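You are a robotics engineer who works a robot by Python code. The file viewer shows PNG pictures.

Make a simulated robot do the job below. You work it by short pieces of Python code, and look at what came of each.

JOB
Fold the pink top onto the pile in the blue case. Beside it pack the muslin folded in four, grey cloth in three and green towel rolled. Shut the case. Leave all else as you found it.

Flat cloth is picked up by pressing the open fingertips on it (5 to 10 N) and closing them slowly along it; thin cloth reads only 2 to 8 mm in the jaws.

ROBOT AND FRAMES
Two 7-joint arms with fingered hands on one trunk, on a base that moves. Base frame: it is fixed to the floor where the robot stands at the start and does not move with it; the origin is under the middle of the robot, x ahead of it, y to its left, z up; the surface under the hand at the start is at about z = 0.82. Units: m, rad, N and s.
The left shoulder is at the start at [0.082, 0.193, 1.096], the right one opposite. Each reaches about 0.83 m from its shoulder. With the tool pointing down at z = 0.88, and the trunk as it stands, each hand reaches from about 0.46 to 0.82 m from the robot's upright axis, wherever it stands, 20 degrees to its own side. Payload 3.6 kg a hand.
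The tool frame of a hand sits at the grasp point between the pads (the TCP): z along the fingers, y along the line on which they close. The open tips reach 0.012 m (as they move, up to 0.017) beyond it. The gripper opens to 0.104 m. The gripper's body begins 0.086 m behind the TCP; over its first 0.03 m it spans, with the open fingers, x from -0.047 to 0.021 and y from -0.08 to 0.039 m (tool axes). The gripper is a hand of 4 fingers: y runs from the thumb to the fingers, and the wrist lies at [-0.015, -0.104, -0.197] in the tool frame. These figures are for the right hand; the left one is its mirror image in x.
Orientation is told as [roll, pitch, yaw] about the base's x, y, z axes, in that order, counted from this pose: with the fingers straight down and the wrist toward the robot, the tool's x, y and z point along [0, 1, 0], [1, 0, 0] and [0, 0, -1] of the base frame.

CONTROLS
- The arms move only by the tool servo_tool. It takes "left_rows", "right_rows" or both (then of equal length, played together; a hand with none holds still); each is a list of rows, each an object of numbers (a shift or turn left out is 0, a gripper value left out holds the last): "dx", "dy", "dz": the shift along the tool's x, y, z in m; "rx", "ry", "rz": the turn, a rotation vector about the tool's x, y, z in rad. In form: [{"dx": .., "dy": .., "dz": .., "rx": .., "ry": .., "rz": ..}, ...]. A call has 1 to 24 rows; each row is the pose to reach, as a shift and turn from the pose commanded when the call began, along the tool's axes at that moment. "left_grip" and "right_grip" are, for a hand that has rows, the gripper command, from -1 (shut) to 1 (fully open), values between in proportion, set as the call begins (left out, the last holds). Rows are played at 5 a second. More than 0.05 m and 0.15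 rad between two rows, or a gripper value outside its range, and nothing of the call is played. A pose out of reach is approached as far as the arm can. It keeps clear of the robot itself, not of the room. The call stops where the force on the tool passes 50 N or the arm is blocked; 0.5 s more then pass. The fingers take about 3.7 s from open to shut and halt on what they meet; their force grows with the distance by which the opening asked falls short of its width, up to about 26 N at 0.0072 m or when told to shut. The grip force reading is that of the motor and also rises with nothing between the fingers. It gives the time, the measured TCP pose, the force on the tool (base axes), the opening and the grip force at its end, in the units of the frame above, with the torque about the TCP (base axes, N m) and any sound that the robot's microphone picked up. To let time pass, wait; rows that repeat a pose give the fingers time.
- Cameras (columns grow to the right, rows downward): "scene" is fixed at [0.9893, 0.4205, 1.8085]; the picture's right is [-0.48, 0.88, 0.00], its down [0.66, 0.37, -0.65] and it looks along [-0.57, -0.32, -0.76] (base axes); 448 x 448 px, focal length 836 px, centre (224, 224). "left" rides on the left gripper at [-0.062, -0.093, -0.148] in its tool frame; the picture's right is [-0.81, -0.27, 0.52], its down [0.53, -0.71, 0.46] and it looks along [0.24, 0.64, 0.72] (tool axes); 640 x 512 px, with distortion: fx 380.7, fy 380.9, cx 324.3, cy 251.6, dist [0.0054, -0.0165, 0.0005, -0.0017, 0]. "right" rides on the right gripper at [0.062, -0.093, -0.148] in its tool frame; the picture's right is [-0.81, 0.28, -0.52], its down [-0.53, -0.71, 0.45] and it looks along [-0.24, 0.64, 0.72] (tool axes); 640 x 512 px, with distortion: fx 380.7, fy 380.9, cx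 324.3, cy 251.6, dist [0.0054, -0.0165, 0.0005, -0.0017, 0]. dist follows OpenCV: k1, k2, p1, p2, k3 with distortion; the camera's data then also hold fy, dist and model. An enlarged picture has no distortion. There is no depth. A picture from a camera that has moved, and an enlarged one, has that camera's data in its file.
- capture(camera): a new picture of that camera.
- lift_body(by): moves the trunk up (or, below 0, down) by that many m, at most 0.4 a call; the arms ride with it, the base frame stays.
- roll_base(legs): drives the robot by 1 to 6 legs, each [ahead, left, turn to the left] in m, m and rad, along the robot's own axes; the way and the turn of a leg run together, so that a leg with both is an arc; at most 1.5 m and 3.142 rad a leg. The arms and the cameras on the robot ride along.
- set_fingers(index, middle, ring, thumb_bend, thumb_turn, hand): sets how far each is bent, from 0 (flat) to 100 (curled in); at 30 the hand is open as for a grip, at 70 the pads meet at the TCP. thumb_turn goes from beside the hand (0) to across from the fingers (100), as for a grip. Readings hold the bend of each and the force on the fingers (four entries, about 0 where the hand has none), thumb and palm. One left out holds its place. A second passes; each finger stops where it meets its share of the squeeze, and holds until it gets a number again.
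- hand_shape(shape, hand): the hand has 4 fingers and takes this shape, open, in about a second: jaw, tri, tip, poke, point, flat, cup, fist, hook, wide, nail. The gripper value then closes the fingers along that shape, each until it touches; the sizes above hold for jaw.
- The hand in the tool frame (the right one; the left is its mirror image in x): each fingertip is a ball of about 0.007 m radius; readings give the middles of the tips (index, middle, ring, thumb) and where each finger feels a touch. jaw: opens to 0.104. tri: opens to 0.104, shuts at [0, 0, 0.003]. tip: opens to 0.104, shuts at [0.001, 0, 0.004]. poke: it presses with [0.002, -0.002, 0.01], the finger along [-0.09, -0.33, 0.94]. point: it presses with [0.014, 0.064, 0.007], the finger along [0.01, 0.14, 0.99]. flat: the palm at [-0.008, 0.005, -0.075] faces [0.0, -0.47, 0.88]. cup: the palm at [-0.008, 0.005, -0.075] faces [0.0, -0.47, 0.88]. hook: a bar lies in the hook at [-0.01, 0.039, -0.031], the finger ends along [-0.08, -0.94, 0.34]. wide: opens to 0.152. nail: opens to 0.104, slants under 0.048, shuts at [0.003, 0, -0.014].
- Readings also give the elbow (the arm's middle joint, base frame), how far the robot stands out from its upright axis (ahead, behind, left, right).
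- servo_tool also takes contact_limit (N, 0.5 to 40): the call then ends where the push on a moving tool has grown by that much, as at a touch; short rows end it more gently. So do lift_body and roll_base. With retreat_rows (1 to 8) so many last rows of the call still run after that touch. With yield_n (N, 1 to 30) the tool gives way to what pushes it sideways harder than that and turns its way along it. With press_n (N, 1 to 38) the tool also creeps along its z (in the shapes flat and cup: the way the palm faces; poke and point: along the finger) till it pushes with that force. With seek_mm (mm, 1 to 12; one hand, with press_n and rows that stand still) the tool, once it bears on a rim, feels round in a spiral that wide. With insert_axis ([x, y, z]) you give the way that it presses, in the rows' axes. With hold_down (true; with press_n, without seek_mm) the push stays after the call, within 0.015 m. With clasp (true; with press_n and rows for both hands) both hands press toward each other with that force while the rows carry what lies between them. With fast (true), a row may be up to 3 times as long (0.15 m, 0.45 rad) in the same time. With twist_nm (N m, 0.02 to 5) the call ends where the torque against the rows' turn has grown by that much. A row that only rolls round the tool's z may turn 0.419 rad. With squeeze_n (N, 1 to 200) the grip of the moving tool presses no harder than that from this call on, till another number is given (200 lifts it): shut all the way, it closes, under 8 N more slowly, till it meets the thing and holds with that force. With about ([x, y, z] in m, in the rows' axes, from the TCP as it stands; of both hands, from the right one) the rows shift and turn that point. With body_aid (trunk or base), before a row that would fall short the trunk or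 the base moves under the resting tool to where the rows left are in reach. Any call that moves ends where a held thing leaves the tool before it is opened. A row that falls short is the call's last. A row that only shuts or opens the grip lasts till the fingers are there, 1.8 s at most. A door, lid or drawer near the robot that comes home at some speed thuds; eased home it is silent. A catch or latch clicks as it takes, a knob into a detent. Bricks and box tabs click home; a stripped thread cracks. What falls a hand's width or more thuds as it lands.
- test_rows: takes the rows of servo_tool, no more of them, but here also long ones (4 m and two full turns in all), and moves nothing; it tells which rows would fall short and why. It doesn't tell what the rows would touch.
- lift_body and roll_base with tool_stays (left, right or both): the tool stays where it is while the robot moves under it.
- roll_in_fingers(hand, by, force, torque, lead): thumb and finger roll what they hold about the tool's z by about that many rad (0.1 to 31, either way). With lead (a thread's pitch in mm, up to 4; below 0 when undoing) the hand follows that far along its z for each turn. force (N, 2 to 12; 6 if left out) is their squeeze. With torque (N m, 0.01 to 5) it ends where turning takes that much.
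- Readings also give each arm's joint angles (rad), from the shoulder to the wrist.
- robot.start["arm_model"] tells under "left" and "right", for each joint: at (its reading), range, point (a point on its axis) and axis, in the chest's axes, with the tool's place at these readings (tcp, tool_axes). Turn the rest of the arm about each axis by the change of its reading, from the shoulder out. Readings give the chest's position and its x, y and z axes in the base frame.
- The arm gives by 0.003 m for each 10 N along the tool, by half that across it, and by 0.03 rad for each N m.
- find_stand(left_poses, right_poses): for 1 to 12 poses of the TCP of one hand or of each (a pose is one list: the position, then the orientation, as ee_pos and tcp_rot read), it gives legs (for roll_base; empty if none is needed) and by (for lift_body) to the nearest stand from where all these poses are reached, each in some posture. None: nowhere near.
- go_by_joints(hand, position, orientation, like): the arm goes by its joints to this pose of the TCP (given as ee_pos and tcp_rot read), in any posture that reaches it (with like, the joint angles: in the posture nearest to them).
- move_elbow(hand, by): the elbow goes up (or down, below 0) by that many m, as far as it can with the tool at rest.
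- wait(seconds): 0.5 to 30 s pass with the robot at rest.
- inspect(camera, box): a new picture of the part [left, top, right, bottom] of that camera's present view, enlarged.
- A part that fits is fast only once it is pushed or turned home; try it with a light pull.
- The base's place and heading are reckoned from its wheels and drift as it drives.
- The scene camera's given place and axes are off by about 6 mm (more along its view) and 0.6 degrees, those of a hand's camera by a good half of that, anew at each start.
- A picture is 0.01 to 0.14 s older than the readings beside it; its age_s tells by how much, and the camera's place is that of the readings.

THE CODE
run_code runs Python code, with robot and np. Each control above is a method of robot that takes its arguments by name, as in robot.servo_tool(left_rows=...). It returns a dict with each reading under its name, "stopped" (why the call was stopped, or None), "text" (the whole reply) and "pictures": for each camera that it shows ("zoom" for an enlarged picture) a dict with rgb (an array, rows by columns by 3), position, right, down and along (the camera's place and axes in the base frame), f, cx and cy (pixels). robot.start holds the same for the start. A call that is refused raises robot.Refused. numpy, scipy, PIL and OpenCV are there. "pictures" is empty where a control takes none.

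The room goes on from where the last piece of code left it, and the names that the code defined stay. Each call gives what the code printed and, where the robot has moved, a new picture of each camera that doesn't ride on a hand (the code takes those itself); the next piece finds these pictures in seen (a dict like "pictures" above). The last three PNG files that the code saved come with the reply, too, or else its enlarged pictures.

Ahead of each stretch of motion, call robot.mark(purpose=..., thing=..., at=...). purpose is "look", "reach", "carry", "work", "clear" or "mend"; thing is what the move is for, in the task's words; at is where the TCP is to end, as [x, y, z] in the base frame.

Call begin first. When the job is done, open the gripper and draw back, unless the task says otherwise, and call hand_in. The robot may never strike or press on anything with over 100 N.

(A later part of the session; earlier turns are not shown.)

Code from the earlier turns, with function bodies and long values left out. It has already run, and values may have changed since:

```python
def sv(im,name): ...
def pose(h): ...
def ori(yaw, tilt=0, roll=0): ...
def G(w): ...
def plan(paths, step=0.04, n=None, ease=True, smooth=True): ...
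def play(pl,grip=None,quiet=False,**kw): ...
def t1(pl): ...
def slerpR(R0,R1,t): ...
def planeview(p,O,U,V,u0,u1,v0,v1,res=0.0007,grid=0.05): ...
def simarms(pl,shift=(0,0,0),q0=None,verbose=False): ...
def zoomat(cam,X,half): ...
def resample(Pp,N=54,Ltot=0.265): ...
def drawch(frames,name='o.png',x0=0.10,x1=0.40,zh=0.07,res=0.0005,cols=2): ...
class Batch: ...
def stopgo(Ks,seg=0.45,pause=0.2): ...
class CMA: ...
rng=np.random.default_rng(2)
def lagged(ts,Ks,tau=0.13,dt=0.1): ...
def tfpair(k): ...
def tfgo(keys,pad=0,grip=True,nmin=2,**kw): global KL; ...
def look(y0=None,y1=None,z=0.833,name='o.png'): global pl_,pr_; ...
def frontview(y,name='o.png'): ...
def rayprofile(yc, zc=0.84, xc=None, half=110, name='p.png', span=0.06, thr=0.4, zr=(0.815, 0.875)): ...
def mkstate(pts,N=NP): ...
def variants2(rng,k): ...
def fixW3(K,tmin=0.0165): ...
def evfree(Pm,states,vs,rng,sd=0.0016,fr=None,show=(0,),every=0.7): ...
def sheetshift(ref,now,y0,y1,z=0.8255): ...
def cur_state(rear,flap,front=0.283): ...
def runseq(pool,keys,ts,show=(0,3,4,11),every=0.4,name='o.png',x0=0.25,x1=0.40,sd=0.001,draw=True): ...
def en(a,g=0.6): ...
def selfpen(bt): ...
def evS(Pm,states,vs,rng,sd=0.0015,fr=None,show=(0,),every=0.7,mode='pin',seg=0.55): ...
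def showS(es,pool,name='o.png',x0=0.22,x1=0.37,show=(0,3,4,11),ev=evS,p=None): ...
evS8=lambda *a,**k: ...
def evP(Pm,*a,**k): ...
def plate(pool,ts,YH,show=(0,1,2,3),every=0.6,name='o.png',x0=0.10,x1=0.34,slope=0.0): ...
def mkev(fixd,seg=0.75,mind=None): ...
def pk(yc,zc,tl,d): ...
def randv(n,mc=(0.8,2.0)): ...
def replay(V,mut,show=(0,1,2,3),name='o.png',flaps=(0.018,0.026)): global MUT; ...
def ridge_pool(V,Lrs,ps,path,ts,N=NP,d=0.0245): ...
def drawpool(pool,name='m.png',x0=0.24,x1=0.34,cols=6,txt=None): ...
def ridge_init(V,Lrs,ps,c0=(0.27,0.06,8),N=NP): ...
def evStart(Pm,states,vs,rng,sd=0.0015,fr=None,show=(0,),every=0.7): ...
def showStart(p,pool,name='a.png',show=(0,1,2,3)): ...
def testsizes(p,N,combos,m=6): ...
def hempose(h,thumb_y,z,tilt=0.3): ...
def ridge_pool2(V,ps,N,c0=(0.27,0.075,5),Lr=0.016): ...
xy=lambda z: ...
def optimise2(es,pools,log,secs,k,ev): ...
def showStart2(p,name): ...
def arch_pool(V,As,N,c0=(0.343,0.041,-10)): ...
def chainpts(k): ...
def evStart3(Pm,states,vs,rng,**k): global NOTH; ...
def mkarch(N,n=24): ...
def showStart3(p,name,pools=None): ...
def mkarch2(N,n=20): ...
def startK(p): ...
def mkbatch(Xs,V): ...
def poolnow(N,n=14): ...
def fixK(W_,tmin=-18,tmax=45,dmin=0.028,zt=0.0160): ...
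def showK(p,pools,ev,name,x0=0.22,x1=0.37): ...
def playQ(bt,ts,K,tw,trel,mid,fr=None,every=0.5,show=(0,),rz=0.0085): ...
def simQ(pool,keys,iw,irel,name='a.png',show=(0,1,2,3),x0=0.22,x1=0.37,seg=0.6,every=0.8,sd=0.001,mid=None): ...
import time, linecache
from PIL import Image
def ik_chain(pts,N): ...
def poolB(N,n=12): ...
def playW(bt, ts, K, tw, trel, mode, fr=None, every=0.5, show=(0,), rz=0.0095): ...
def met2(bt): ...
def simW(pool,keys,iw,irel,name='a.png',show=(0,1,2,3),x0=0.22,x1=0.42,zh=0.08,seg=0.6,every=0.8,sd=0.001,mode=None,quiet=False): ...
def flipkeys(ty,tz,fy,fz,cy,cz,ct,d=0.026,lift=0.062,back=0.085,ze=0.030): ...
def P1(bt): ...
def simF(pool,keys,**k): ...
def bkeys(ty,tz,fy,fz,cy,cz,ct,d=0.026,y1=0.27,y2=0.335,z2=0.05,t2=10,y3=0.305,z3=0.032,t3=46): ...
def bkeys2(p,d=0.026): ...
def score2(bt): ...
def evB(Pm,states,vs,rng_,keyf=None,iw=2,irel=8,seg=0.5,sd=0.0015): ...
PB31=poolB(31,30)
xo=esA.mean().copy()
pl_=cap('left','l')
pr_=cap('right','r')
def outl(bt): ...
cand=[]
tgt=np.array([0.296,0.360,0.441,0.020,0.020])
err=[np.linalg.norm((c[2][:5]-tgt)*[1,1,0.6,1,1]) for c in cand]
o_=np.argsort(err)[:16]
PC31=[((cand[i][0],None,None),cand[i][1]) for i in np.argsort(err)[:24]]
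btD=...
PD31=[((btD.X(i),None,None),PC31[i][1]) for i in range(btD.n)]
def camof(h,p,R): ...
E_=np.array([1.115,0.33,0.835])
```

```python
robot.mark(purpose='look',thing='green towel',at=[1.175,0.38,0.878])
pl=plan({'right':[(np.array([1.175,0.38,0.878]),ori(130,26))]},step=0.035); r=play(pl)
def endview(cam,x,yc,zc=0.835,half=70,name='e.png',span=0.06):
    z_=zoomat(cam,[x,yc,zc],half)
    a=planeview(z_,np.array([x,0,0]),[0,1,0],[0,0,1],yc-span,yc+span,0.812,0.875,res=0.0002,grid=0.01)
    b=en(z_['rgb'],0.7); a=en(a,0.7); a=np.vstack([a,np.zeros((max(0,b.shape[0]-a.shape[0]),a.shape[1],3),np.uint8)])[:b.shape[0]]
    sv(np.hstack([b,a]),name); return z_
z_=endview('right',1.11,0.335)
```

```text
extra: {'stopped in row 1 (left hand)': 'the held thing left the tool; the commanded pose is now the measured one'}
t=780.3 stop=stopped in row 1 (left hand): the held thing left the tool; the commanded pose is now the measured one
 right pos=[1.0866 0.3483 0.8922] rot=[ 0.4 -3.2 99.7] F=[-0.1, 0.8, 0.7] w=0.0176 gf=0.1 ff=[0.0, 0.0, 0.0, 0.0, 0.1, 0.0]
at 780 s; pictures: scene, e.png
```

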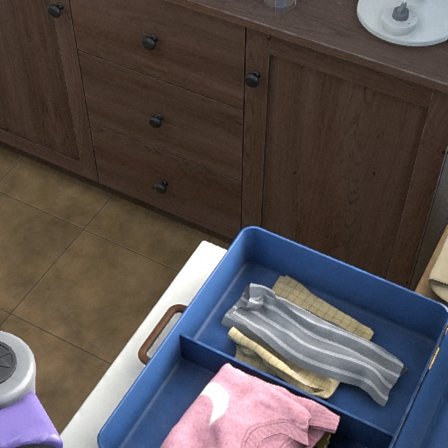

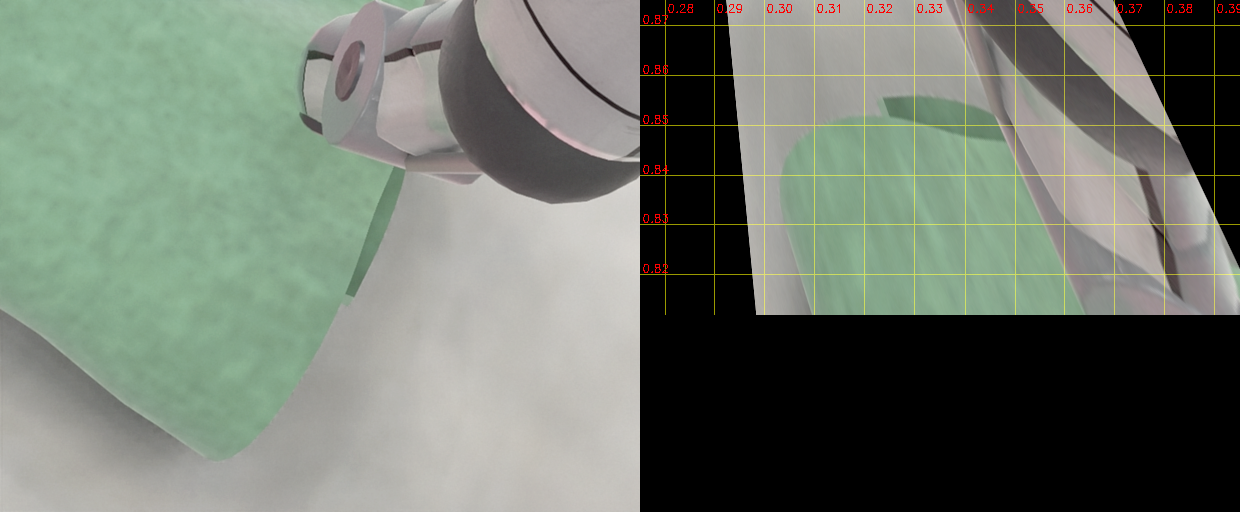

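```python
pl=plan({'left':[(pose('left')[0]+[0,-0.008,0],pose('left')[1])],'right':[(np.array([1.175,0.38,0.878]),ori(130,26))]},step=0.035); r=play(pl,grip={'left':G(0.05),'right':G(0.05)})
z_=endview('right',1.113,0.335)
```

```text
t=782.4 stop=None
 left pos=[0.9118 0.3382 0.8946] rot=[ 0.  -2.  81.8] F=[0.2, 0.0, 0.2] w=0.0462 gf=0.1 ff=[0.0, 0.0, 0.0, 0.1, 0.0, 0.1]
 right pos=[1.1743 0.3798 0.878 ] rot=[  0.  -26.2 129.9] F=[-0.1, 1.3, 0.5] w=0.0462 gf=0.0 ff=[0.0, 0.0, 0.1, 0.0, 0.0, 0.0]
at 782 s; pictures: scene, e.png
```

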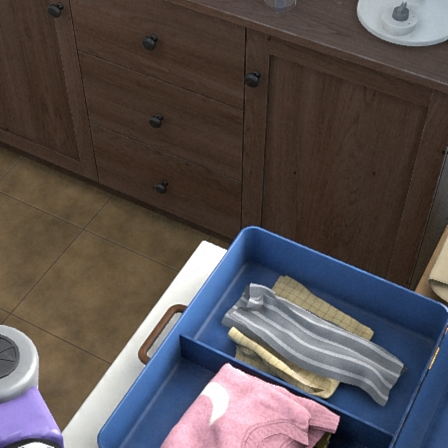

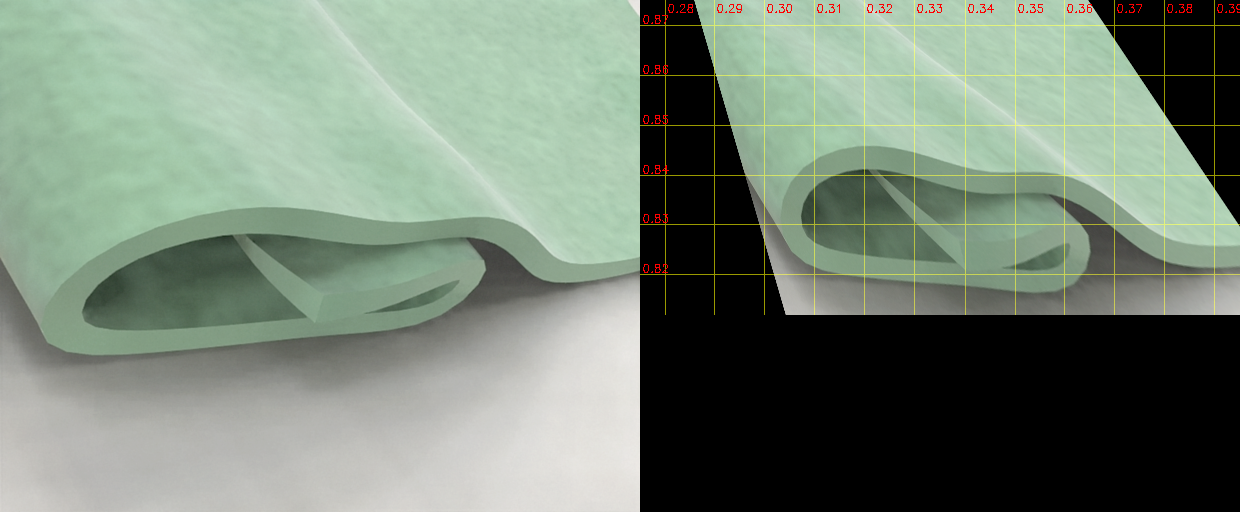

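```python
src=''.join(linecache.cache['code294'][2]); i0=src.index('    def step(s,C=None'); i1=src.index('    def run(s,T)')
import textwrap
st_=textwrap.dedent(src[i0:i1]).replace('lim=0.2*fn','lim=MUT*fn').replace("Mo[:,1:-1]=s.B/s.ds*(np.angle(T[:,1:]*T[:,:-1].conj())+","TT=T[:,1:]*T[:,:-1].conj(); aa=getattr(s,'aa',0.0); Mo[:,1:-1]=s.B/s.ds*(np.angle(TT)*(1-aa)+aa*TT.imag+")
ns={}; exec(st_,globals(),ns); Batch.step=ns['step']
_mk1=mkbatch
def mkbatch(Xs,V):
    bt=_mk1(Xs,V); bt.aa=np.array([v.get('aa',0.0) for v in V])[:,None]; return bt
def poolC(N,n):
    V=randv(n,(0.5,1.3)); Xs=[]
    for v in V:
        v['aa']=rng.uniform(0,0.6) if N==31 else 0.0; v['c']=rng.uniform(0.012,0.0155)*(1+0.25*v['aa']) if N==31 else rng.uniform(0.011,0.0135); e=rng.uniform(-0.007,0.0); f=rng.uniform(-0.002,0.002)
        if N==31: pts=[(0.56,0.00275),(0.378,0.00275),(0.366,0.016),(0.348,0.017),(0.330,0.021),(0.313,0.022),(0.302,0.008),(0.318,0.00275),(0.353,0.00275),(0.370,0.006),(0.354,0.0115),(0.337,0.009)]
        else: pts=[(0.56,0.00275),(0.385,0.00275),(0.375,0.008),(0.362,0.017),(0.34,0.017),(0.32,0.0215),(0.308,0.018),(0.304+f,0.011),(0.307,0.005),(0.315,0.00275),(0.358,0.00275),(0.364,0.005),(0.364,0.009),(0.357,0.0115),(0.335,0.009)]
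        Xs.append(resample(np.array(pts)+[e,0],N))
    bt=mkbatch(Xs,V); bt.run(0.9); o=outl(bt)
    return [((bt.X(b),None,None),V[b]) for b in range(n) if bt.turns()[b]>0.8 and bt.Z[b].imag[bt.Z[b].real<0.33].max()>0.0155]
PE31=poolC(31,70); PE53=poolC(53,16); print(len(PE31),len(PE53))
drawch([(p[0][0],[],'%.4f %.1f'%(p[1]['c'],p[1]['aa'])) for p in PE31[:9]+PE53[:3]],'o.png',x0=0.28,x1=0.46,zh=0.035,cols=3,res=0.0005)
for pool in (PE31[:18],PE53):
    p=xo.copy(); p[0]=0.305; p[3]=0.360; p[2]=0.378
    bt,_=simW(pool,bkeys2(p,0.023),2,8,None,quiet=True,seg=0.5); sc,Mx,W=score2(bt); m=np.arange(len(pool))%3
    print([np.round(Mx[m==j,0],1).tolist() for j in range(3)],'P1',P1(bt),'W %.3f'%np.median(W))
```

```text
0 9
Traceback (most recent call last):
  File "code463", line 21, in <module>
    bt,_=simW(pool,bkeys2(p,0.023),2,8,None,quiet=True,seg=0.5); sc,Mx,W=score2(bt); m=np.arange(len(pool))%3
         ~~~~^^^^^^^^^^^^^^^^^^^^^^^^^^^^^^^^^^^^^^^^^^^^^^^^^^
  File "code444", line 32, in simW
    Ks=np.array([np.array(keys)+rng.normal(0,sd,2)[[0,1,0,1]]*[1,0.6,1,0.6] for _ in pool]); Ks=np.concatenate([Ks,Ks[:,-1:]],1)
                                                                                                                   ~~^^^^^^^
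IndexError: too many indices for array: array is 1-dimensional, but 2 were indexed
at 782 s; pictures: o.png
```

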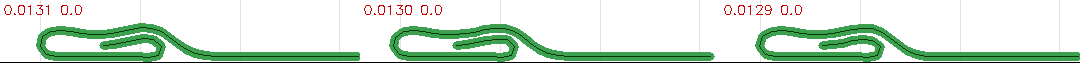

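```python
pts31=[(0.56,0.00275),(0.378,0.00275),(0.366,0.016),(0.348,0.017),(0.330,0.021),(0.313,0.022),(0.302,0.008),(0.318,0.00275),(0.353,0.00275),(0.370,0.006),(0.354,0.0115),(0.337,0.009)]
pts53=[(0.56,0.00275),(0.385,0.00275),(0.375,0.008),(0.362,0.017),(0.34,0.017),(0.32,0.0215),(0.308,0.018),(0.304,0.011),(0.307,0.005),(0.315,0.00275),(0.358,0.00275),(0.364,0.005),(0.364,0.009),(0.357,0.0115),(0.335,0.009)]
fr_=[]
for N_,pts_ in ((31,pts31),(33,pts53),(53,pts53)):
    V_=[dict(c=c,aa=aa,muc=0.9,muf=1,mut=0.8) for aa in (0,0.6,1.0) for c in (0.012,0.015,0.018)]
    bt=mkbatch([resample(pts_,N_)]*len(V_),V_); bt.run(1.0); fr_+=[(bt.X(b),[],'N%d c%.3f a%.1f'%(N_,V_[b]['c'],V_[b]['aa'])) for b in range(bt.n)]
drawch(fr_,'o.png',x0=0.28,x1=0.46,zh=0.04,cols=3,res=0.0005)
```

```text
at 782 s; pictures: o.png
```

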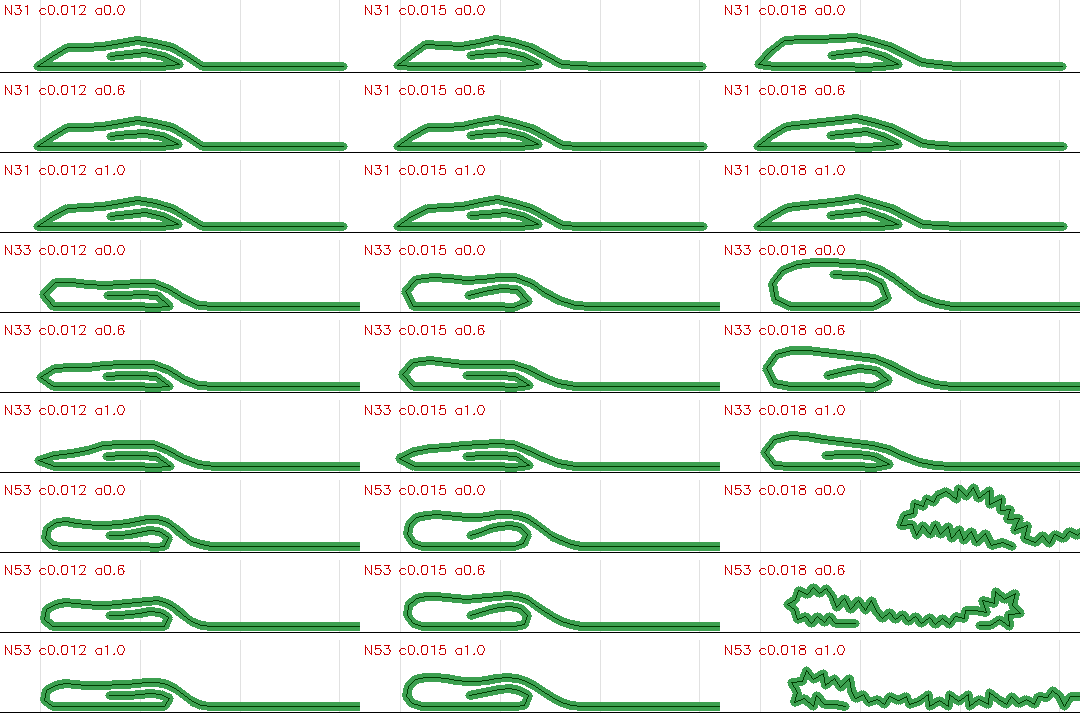

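```python
pts31v=[(0.56,0.00275),(0.378,0.00275),(0.366,0.016),(0.335,0.017),(0.317,0.016),(0.301,0.0205),(0.300,0.00275),(0.353,0.00275),(0.370,0.006),(0.354,0.0115),(0.337,0.009)]
def poolE(N,n):
    V=randv(n,(0.5,1.3)); Xs=[]
    for v in V:
        if N==31: v['aa']=rng.uniform(0,0.5); v['c']=rng.uniform(0.013,0.018)
        elif N==33: v['aa']=rng.uniform(0.1,1.0); v['c']=0.0122+0.0052*v['aa']+rng.uniform(-0.0005,0.001)
        else: v['aa']=rng.uniform(0.3,1); v['c']=rng.uniform(0.0115,0.0135)
        Xs.append(resample(np.array(pts31v if N==31 else pts53)+[rng.uniform(-0.007,0.0),0],N))
    bt=mkbatch(Xs,V); bt.run(0.9)
    return [((bt.X(b),None,None),V[b]) for b in range(n) if bt.turns()[b]>0.8 and bt.Z[b].imag[bt.Z[b].real<0.33].max()>0.0150]
PE31=poolE(31,24); PE33=poolE(33,24); PE47=poolE(47,16); print(len(PE31),len(PE33),len(PE47))
PES=[PE31,PE33,PE47]
def tkeys(p):
    ty,tz,fy,ty1,tz1,fy1,ty2,tz2,fy2=p; tz,tz1,tz2=np.clip([tz,tz1,tz2],0.011,0.024); fy=max(fy,0.372); fy1=max(fy1,ty1+0.024); fy2=min(fy2,0.42)
    return [(ty,0.04,fy,0.035),(ty,tz,fy,0.0113),(ty1,tz1,fy1,0.0113),(ty2,tz2,fy2,0.0113),(ty2,0.045,fy2,0.04)]
def evT(Pm,states,vs,rng_,seg=0.55,sd=0.0015):
    Xs=[];Ks=[];V=[]; nz=[rng_.normal(0,sd,2)[[0,1,0,1]]*[1.5,0.7,1.5,0.3] for _ in vs]
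    for p in Pm:
        k=np.array(tkeys(p))
        for (X,_,_),v,z in zip(states,vs,nz): Xs.append(X); Ks.append(k+z); V.append(v)
    Ks=np.array(Ks); Ks=np.concatenate([Ks,Ks[:,-1:]],1); ts,KK=stopgo(Ks,seg,0.1); bt=mkbatch(Xs,V)
    playW(bt,*lagged(ts,KK,0.08),99,99,[0]*len(Xs)); Mx=met2(bt); o=outl(bt); p1=P1(bt)
    sc=-np.clip(p1,85,200)/50+4-3*np.clip(0.85-Mx[:,0],0,1)+6*np.clip(o[:,2]-o[:,0]-0.14,-0.03,0.06)
    return sc.reshape(len(Pm),-1),Mx,bt,Ks
xt=[0.303,0.016,0.378,0.340,0.016,0.372,0.340,0.016,0.405]
for pool in PES:
    b0_=mkbatch([p[0][0] for p in pool],[p[1] for p in pool]); sc,Mx,bt,_=evT([xt],[p[0] for p in pool],[p[1] for p in pool],rng); print(np.median(P1(b0_)),'->',P1(bt),np.round(Mx[:,0],1))
esT=CMA(xt,[0.006,0.002,0.003,0.005,0.002,0.003,0.005,0.002,0.006],16,3); lgT=[]; optimise2(esT,PES,lgT,200,5,evT); print(np.round(esT.mean(),4))
for pool in PES:
    sc,Mx,bt,_=evT([esT.mean()],[p[0] for p in pool],[p[1] for p in pool],rng); print(P1(bt),np.round(Mx[:,0],1))
```

```text
24 23 7
159.0 -> [146. 157. 161. 163. 156. 157. 155. 156. 149. 155. 162. 158. 152. 158. 157. 153. 162. 144. 144. 157. 148. 148. 148. 167.] [1.  1.  1.  1.  1.1 1.  1.  1.1 1.  1.  0.9 1.  1.  1.  1.  1.  0.9 1.  1.  1.  0.9 1.  1.  1. ]
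134.0 -> [133. 134. 134. 135. 134. 134. 130. 128. 135. 133. 134. 134. 134. 134. 133. 133. 133. 134. 135. 133. 132. 133. 133.] [1. 1. 1. 1. 1. 1. 1. 1. 1. 1. 1. 1. 1. 1. 1. 1. 1. 1. 1. 1. 1. 1. 1.]
133.0 -> [133. 133. 134. 133. 134. 133. 130.] [1. 1. 1. 1. 1. 1. 1.]
23 1.25 [(1.74, 1.84), (1.79, 1.96), (1.9, 2.0), (1.95, 2.11), (1.82, 1.87), (1.79, 1.81)]
[0.278  0.0086 0.3664 0.3294 0.0285 0.3467 0.3441 0.0278 0.4283]
[149. 141. 153. 147. 153. 144. 133. 149. 144. 121. 145. 151.  71. 156. 145. 143. 153. 144. 145. 143. 142. 150. 142. 139.] [1.  1.  1.  1.  1.  1.  0.9 1.  1.  1.  1.  1.  0.5 1.  1.  1.  1.  1.  1.  1.  1.  1.  1.  1. ]
[101.  99. 131.  90. 104.  92.  86.  95.  83. 103. 118.  96.  97.  80. 132. 118.  88. 122.  92. 105.  85. 120. 133.] [1.1 1.  1.  1.  1.  1.  1.1 0.9 1.  1.  1.  1.  1.  1.  1.  1.  1.  1.  1.  1.  1.  1.  1. ]
[107.  99. 109.  93.  90.  91.  97.] [1. 1. 1. 1. 1. 1. 1.]
at 782 s; pictures: none, as the robot has not moved
```

```python
optimise2(esT,PES,lgT,200,5,evT); print(np.round(esT.mean(),4)); print(np.round(tkeys(esT.mean()),4))
ims=[]
for pool,sh in zip(PES,[(0,1),(0,1),(0,)]):
    bt,_=simW(pool,tkeys(esT.mean()),99,99,'a.png',show=sh,x0=0.265,x1=0.43,zh=0.06,every=0.4,quiet=True); ims.append(np.array(Image.open('a.png'))); print(P1(bt),np.round(np.median(outl(bt),0),3))
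sv(np.hstack(ims),'a.png')
```

```text
48 1.11 [(1.87, 2.01), (2.02, 2.1), (1.93, 1.97), (1.98, 2.07), (1.82, 1.85), (1.83, 1.97)]
[0.2761 0.0039 0.3632 0.3254 0.0326 0.3312 0.3375 0.0373 0.4396]
[[0.2761 0.04   0.372  0.035 ]
 [0.2761 0.011  0.372  0.0113]
 [0.3254 0.024  0.3494 0.0113]
 [0.3375 0.024  0.42   0.0113]
 [0.3375 0.045  0.42   0.04  ]]
[152. 147. 149. 143. 152. 144. 149. 152. 144.  89. 137. 151. 144. 130. 144. 144. 143. 145. 145. 143. 139. 145. 142.  86.] [0.315 0.369 0.469 0.016 0.018 0.337]
[132. 104. 109.  80. 130.  86. 125.  83.  89. 101. 114. 132.  96.  80. 133. 132.  84.  92. 105. 111.  83.  85. 103.] [0.297 0.343 0.472 0.02  0.013 0.314]
[105.  99. 106.  85. 107.  96.  80.] [0.31  0.355 0.502 0.021 0.019 0.331]
at 782 s; pictures: a.png
```

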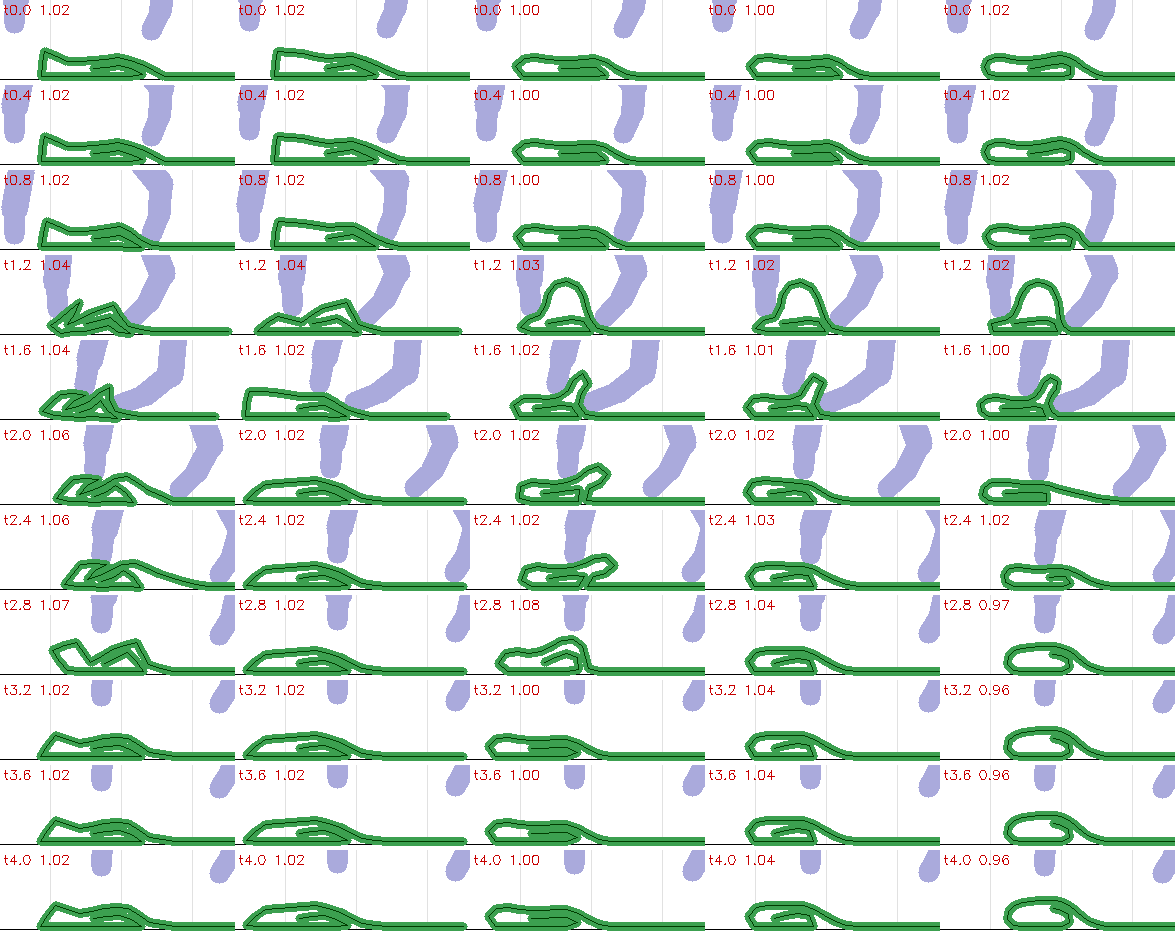

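```python
def tk2(e=0.330,ze=0.024,zp=0.019,dr=0.036,f0=0.375,f1=0.372):
    return [(0.284,0.04,f0,0.04),(0.284,0.0115,f0,0.0113),(0.305,0.017,(f0+f1)/2,0.0113),(e,ze,f1,0.0113),(e+0.002,zp,f1,0.0113),(e+0.002,zp,f1+dr,0.0113),(e,0.04,f1+dr,0.035)]
for kw in [dict(),dict(e=0.322,ze=0.021),dict(e=0.338,ze=0.026,zp=0.021,dr=0.045),dict(f1=0.362,dr=0.045),dict(ze=0.028,zp=0.02),dict(dr=0.05)]:
    print(kw)
    for pool in PES:
        bt,_=simW(pool,tk2(**kw),99,99,None,quiet=True,seg=0.5); p1=P1(bt); print('  ',np.percentile(p1,[10,50,90]).round(),np.round(bt.turns().min(),2),np.round(np.median(outl(bt),0),3))
ims=[]
for pool,sh in zip(PES,[(0,1),(0,1),(0,)]):
    bt,_=simW(pool,tk2(),99,99,'a.png',show=sh,x0=0.265,x1=0.43,zh=0.06,every=0.8,quiet=True); ims.append(np.array(Image.open('a.png')))
sv(np.hstack(ims),'a.png')
```

```text
{}
   [143. 152. 158.] 0.84 [0.3   0.371 0.454 0.016 0.019 0.339]
   [111. 133. 134.] 0.5 [0.295 0.36  0.459 0.017 0.017 0.329]
   [129. 133. 133.] 1.0 [0.296 0.363 0.459 0.017 0.019 0.329]
{'e': 0.322, 'ze': 0.021}
   [142. 148. 157.] 0.91 [0.298 0.368 0.454 0.016 0.019 0.337]
   [103. 125. 133.] 1.0 [0.31  0.362 0.484 0.018 0.017 0.331]
   [106. 132. 134.] 1.0 [0.298 0.365 0.462 0.017 0.018 0.331]
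{'e': 0.338, 'ze': 0.026, 'zp': 0.021, 'dr': 0.045}
   [142. 151. 158.] 0.42 [0.304 0.363 0.467 0.016 0.018 0.353]
   [102. 133. 134.] 0.5 [0.296 0.361 0.46  0.017 0.017 0.33 ]
   [129. 132. 134.] 1.0 [0.295 0.361 0.457 0.017 0.019 0.329]
{'f1': 0.362, 'dr': 0.045}
   [140. 152. 161.] 0.45 [0.311 0.371 0.468 0.017 0.017 0.355]
   [ 85. 115. 133.] 1.0 [0.298 0.354 0.471 0.019 0.017 0.323]
   [100. 111. 131.] 1.0 [0.299 0.353 0.473 0.018 0.018 0.321]
{'ze': 0.028, 'zp': 0.02}
   [143. 157. 158.] 0.5 [0.291 0.358 0.436 0.017 0.019 0.332]
   [ 93. 133. 134.] 0.5 [0.296 0.36  0.459 0.017 0.017 0.328]
   [127. 133. 133.] 1.0 [0.294 0.361 0.457 0.017 0.018 0.327]
{'dr': 0.05}
   [132. 148. 158.] 0.42 [0.305 0.372 0.463 0.016 0.019 0.343]
   [109. 133. 134.] 0.5 [0.295 0.359 0.46  0.016 0.017 0.329]
   [129. 133. 133.] 1.0 [0.295 0.363 0.458 0.017 0.019 0.328]
at 782 s; pictures: a.png
```

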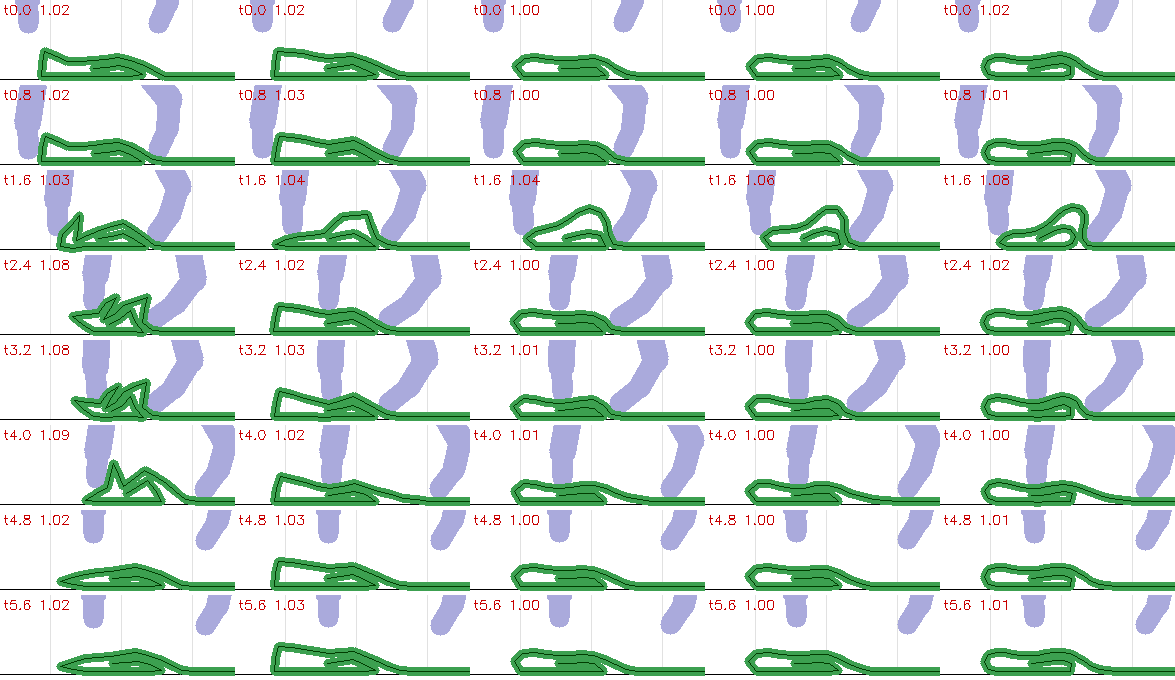

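```python
robot.mark(purpose='mend',thing='green towel',at=[0.912,0.328,0.838])
XR=0.9935; ANG=1.5; LR=LL=0.165
k1=(0.284,0.050,0.374,0.050); Q1,w1,_=tfpair(k1); k2=(0.284,0.0125,0.374,0.0118); Q2,w2,_=tfpair(k2)
pl=plan({'left':[(Q1['left'][0]+[0,0,0.01],Q1['left'][1]),Q1['left']],'right':[(Q1['right'][0]+[0.03,0.012,0.012],slerpR(pose('right')[1],Q1['right'][1],0.65)),Q1['right']]},step=0.035); print(t1(pl),len(pl['left']),w1)
r=play(pl,grip={'left':G(w1),'right':G(w1)},quiet=True); KL=k1
r=tfgo([k2],pad=0)
look(0.26,0.46,z=0.834)
```

```text
['every row is in reach'] 8 0.07550610403078281
t=785.7 stop=None
  left [0.2805 0.0125 0.371  0.0115] tilt 0 F [0.0, 0.0, 0.6] w 0.0783 gf 0.1
  right [0.2864 0.0127 0.3751 0.0119] tilt -0 F [0.6, 0.6, 0.2] w 0.0790 gf 0.1
at 786 s; pictures: scene, l.png, r.png, o.png
```

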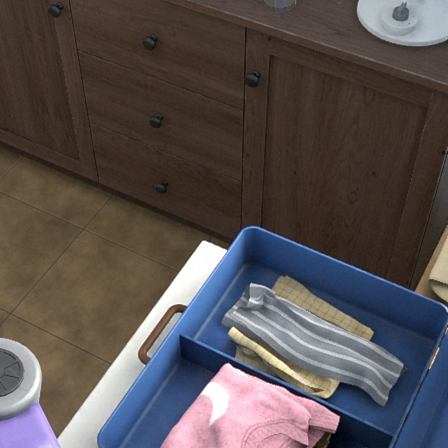

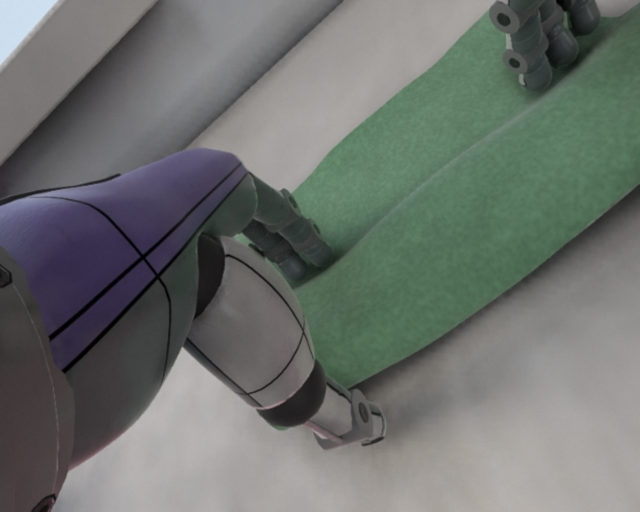

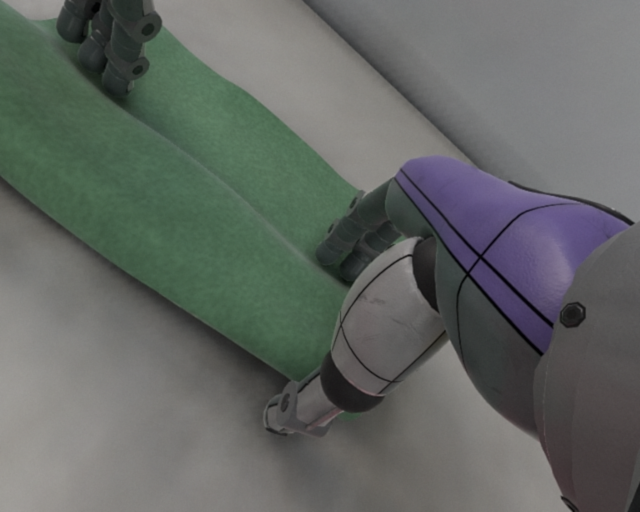

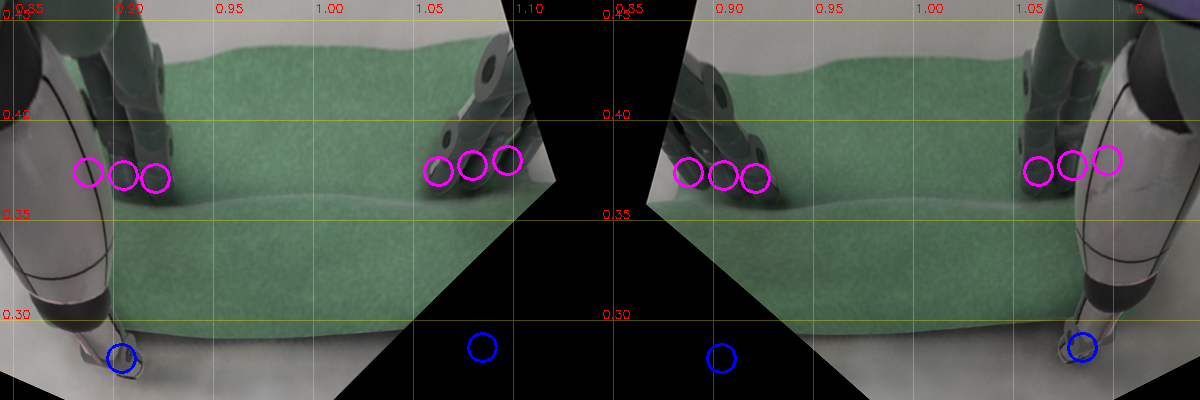

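```python
r=tfgo([(0.293,0.0125,0.374,0.0116),(0.310,0.0160,0.373,0.0114)],pad=0)
look(0.26,0.46,z=0.834)
sv(np.hstack([en(pl_['rgb'],0.8),en(pr_['rgb'],0.8)]),'raw.png')
pts=rayprofile(0.34,0.845,0.995,half=130,span=0.06,name='p.png')
```

```text
t=787.4 stop=None
  left [0.3206 0.0161 0.3566 0.0133] tilt -4 F [0.0, 0.3, 0.6] w 0.0279 gf 2.3
  right [0.3277 0.017  0.3583 0.0138] tilt -3 F [0.1, 0.5, 1.2] w 0.0207 gf 2.1
at 788 s; pictures: scene, o.png, raw.png, p.png
```

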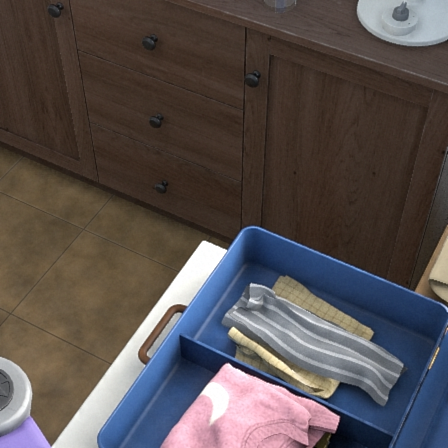

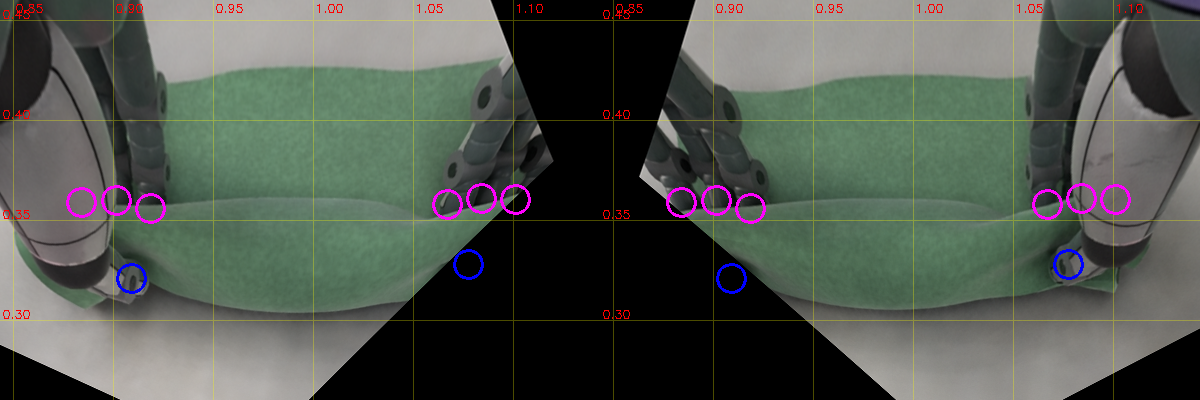

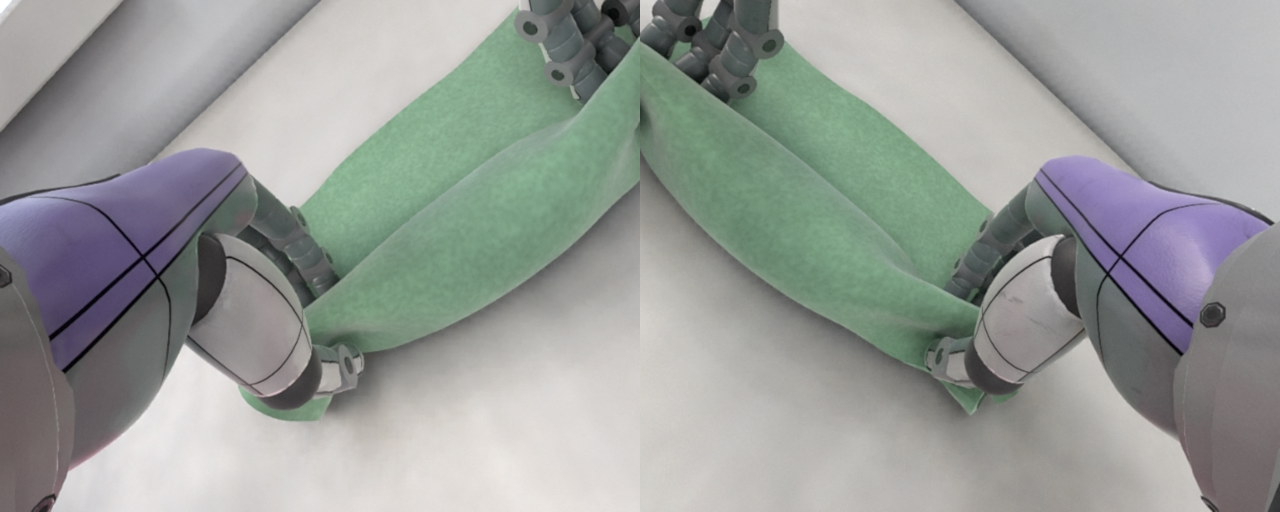

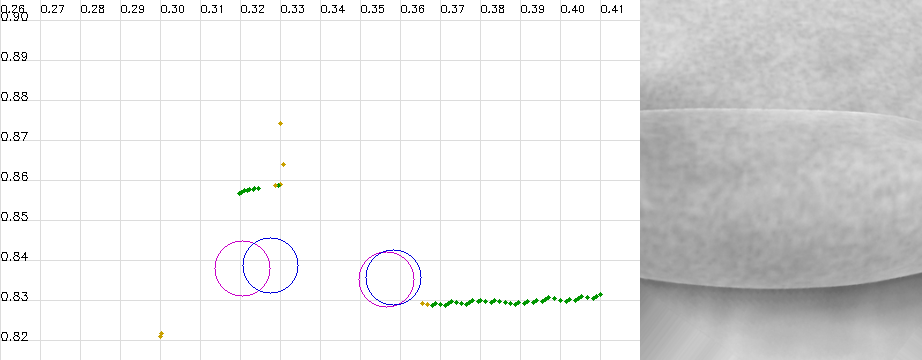

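```python
za=zoomat('right',[1.105,0.325,0.835],50); zb=zoomat('left',[0.88,0.32,0.835],60)
sv(np.hstack([en(zb['rgb'],0.7),en(za['rgb'],0.7)]),'raw.png')
frontview(0.315,'o.png')
```

```text
at 788 s; pictures: raw.png, o.png
```

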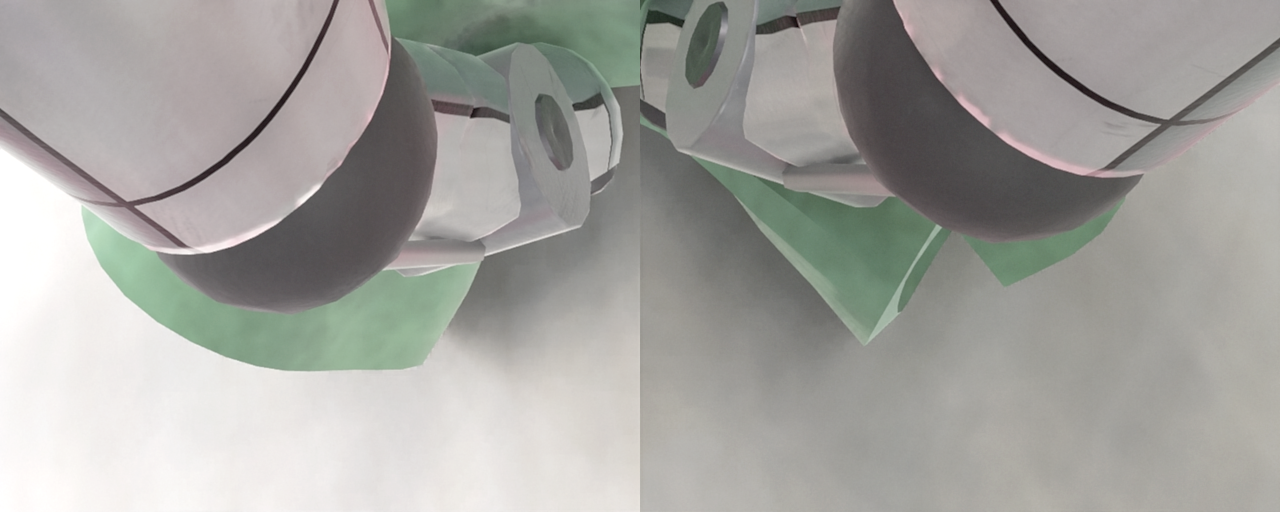

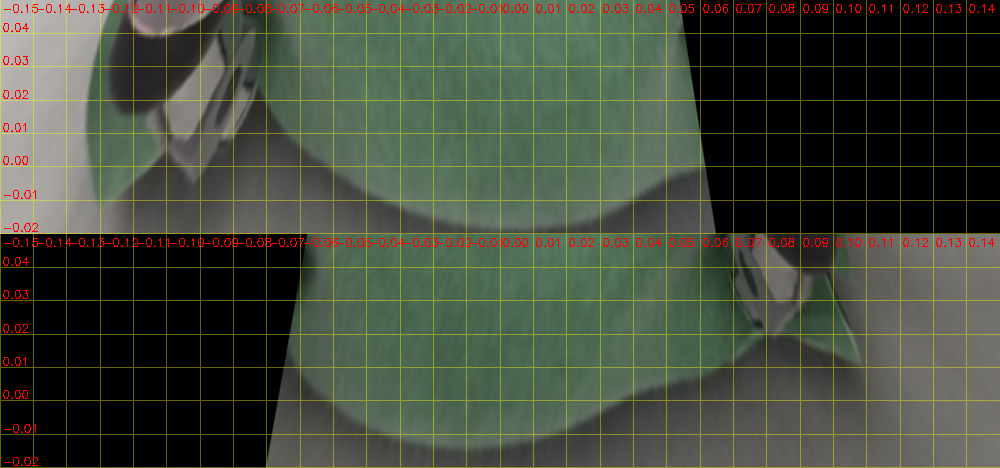

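```python
KL=(0.324,0.0163,0.3575,0.0125)
r=tfgo([(0.322,0.0160,0.391,0.0108)],pad=1)
look(0.27,0.48,z=0.834)
sv(np.hstack([en(pl_['rgb'],0.8),en(pr_['rgb'],0.8)]),'raw.png')
pts=rayprofile(0.35,0.845,0.995,half=130,span=0.06,name='p.png')
```

```text
t=789.6 stop=None
  left [0.3194 0.0156 0.3877 0.0106] tilt -4 F [-0.5, -0.4, 0.5] w 0.0543 gf 0.1
  right [0.3234 0.0166 0.3915 0.0114] tilt -4 F [0.5, 0.7, 0.3] w 0.0537 gf 0.0
at 790 s; pictures: scene, o.png, raw.png, p.png
```

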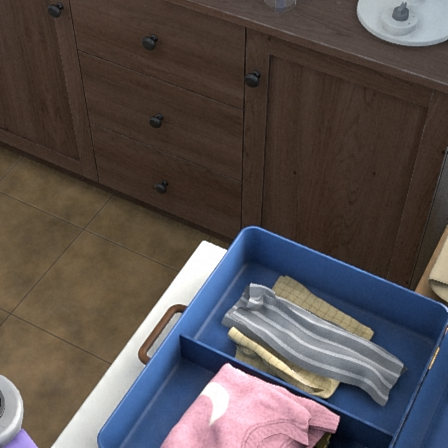

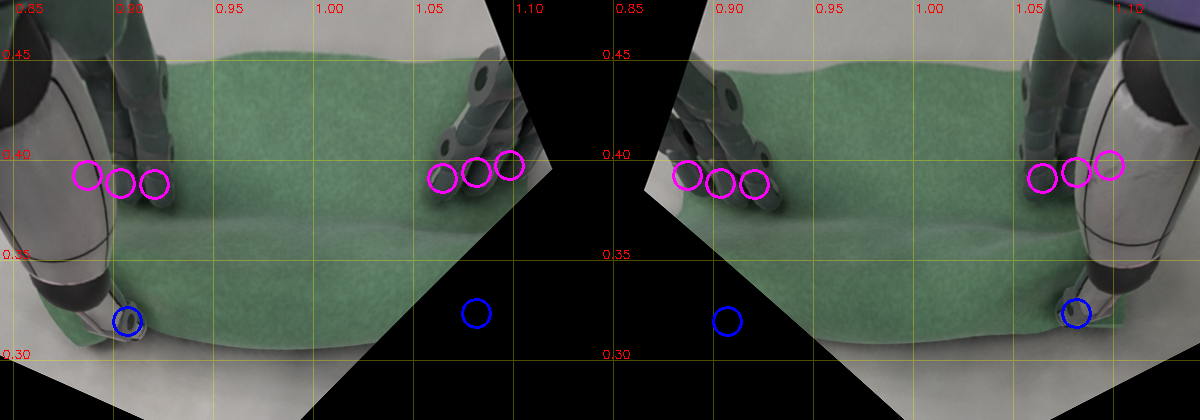

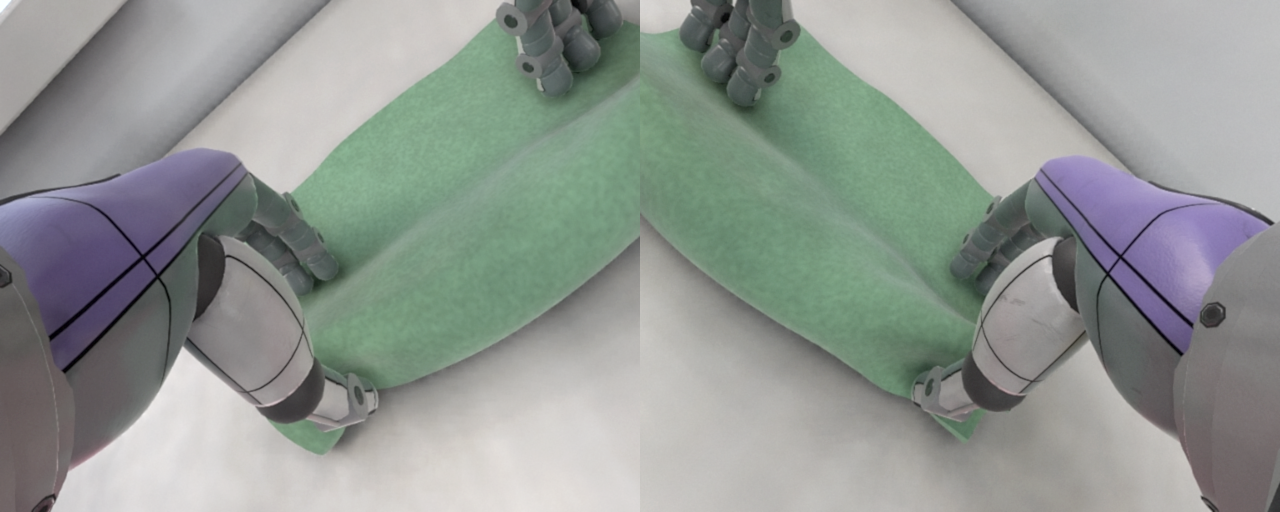

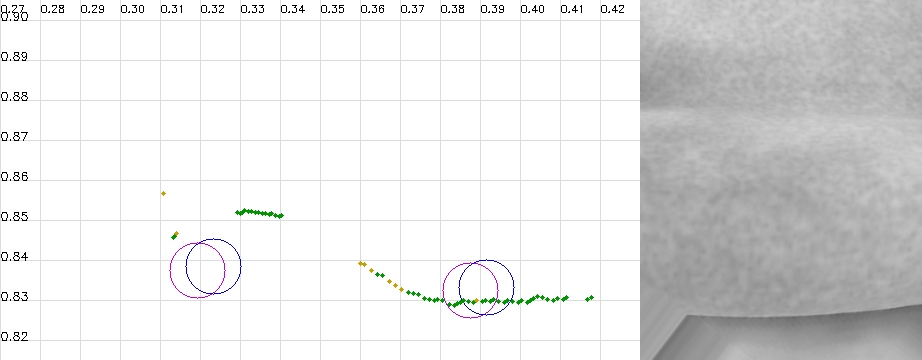

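```python
za=zoomat('right',[1.105,0.33,0.835],55); zb=zoomat('left',[0.88,0.325,0.835],60)
sv(np.hstack([en(zb['rgb'],0.7),en(za['rgb'],0.7)]),'raw.png')
ims=[]
for xc in (0.965,0.995,1.025):
    pts=rayprofile(0.35,0.845,xc,half=110,span=0.05,name='p.png',thr=0.3); ims.append(np.array(Image.open('p.png'))[120:,:640])
sv(np.vstack(ims),'q.png')
```

```text
at 790 s; pictures: raw.png, p.png, q.png
```

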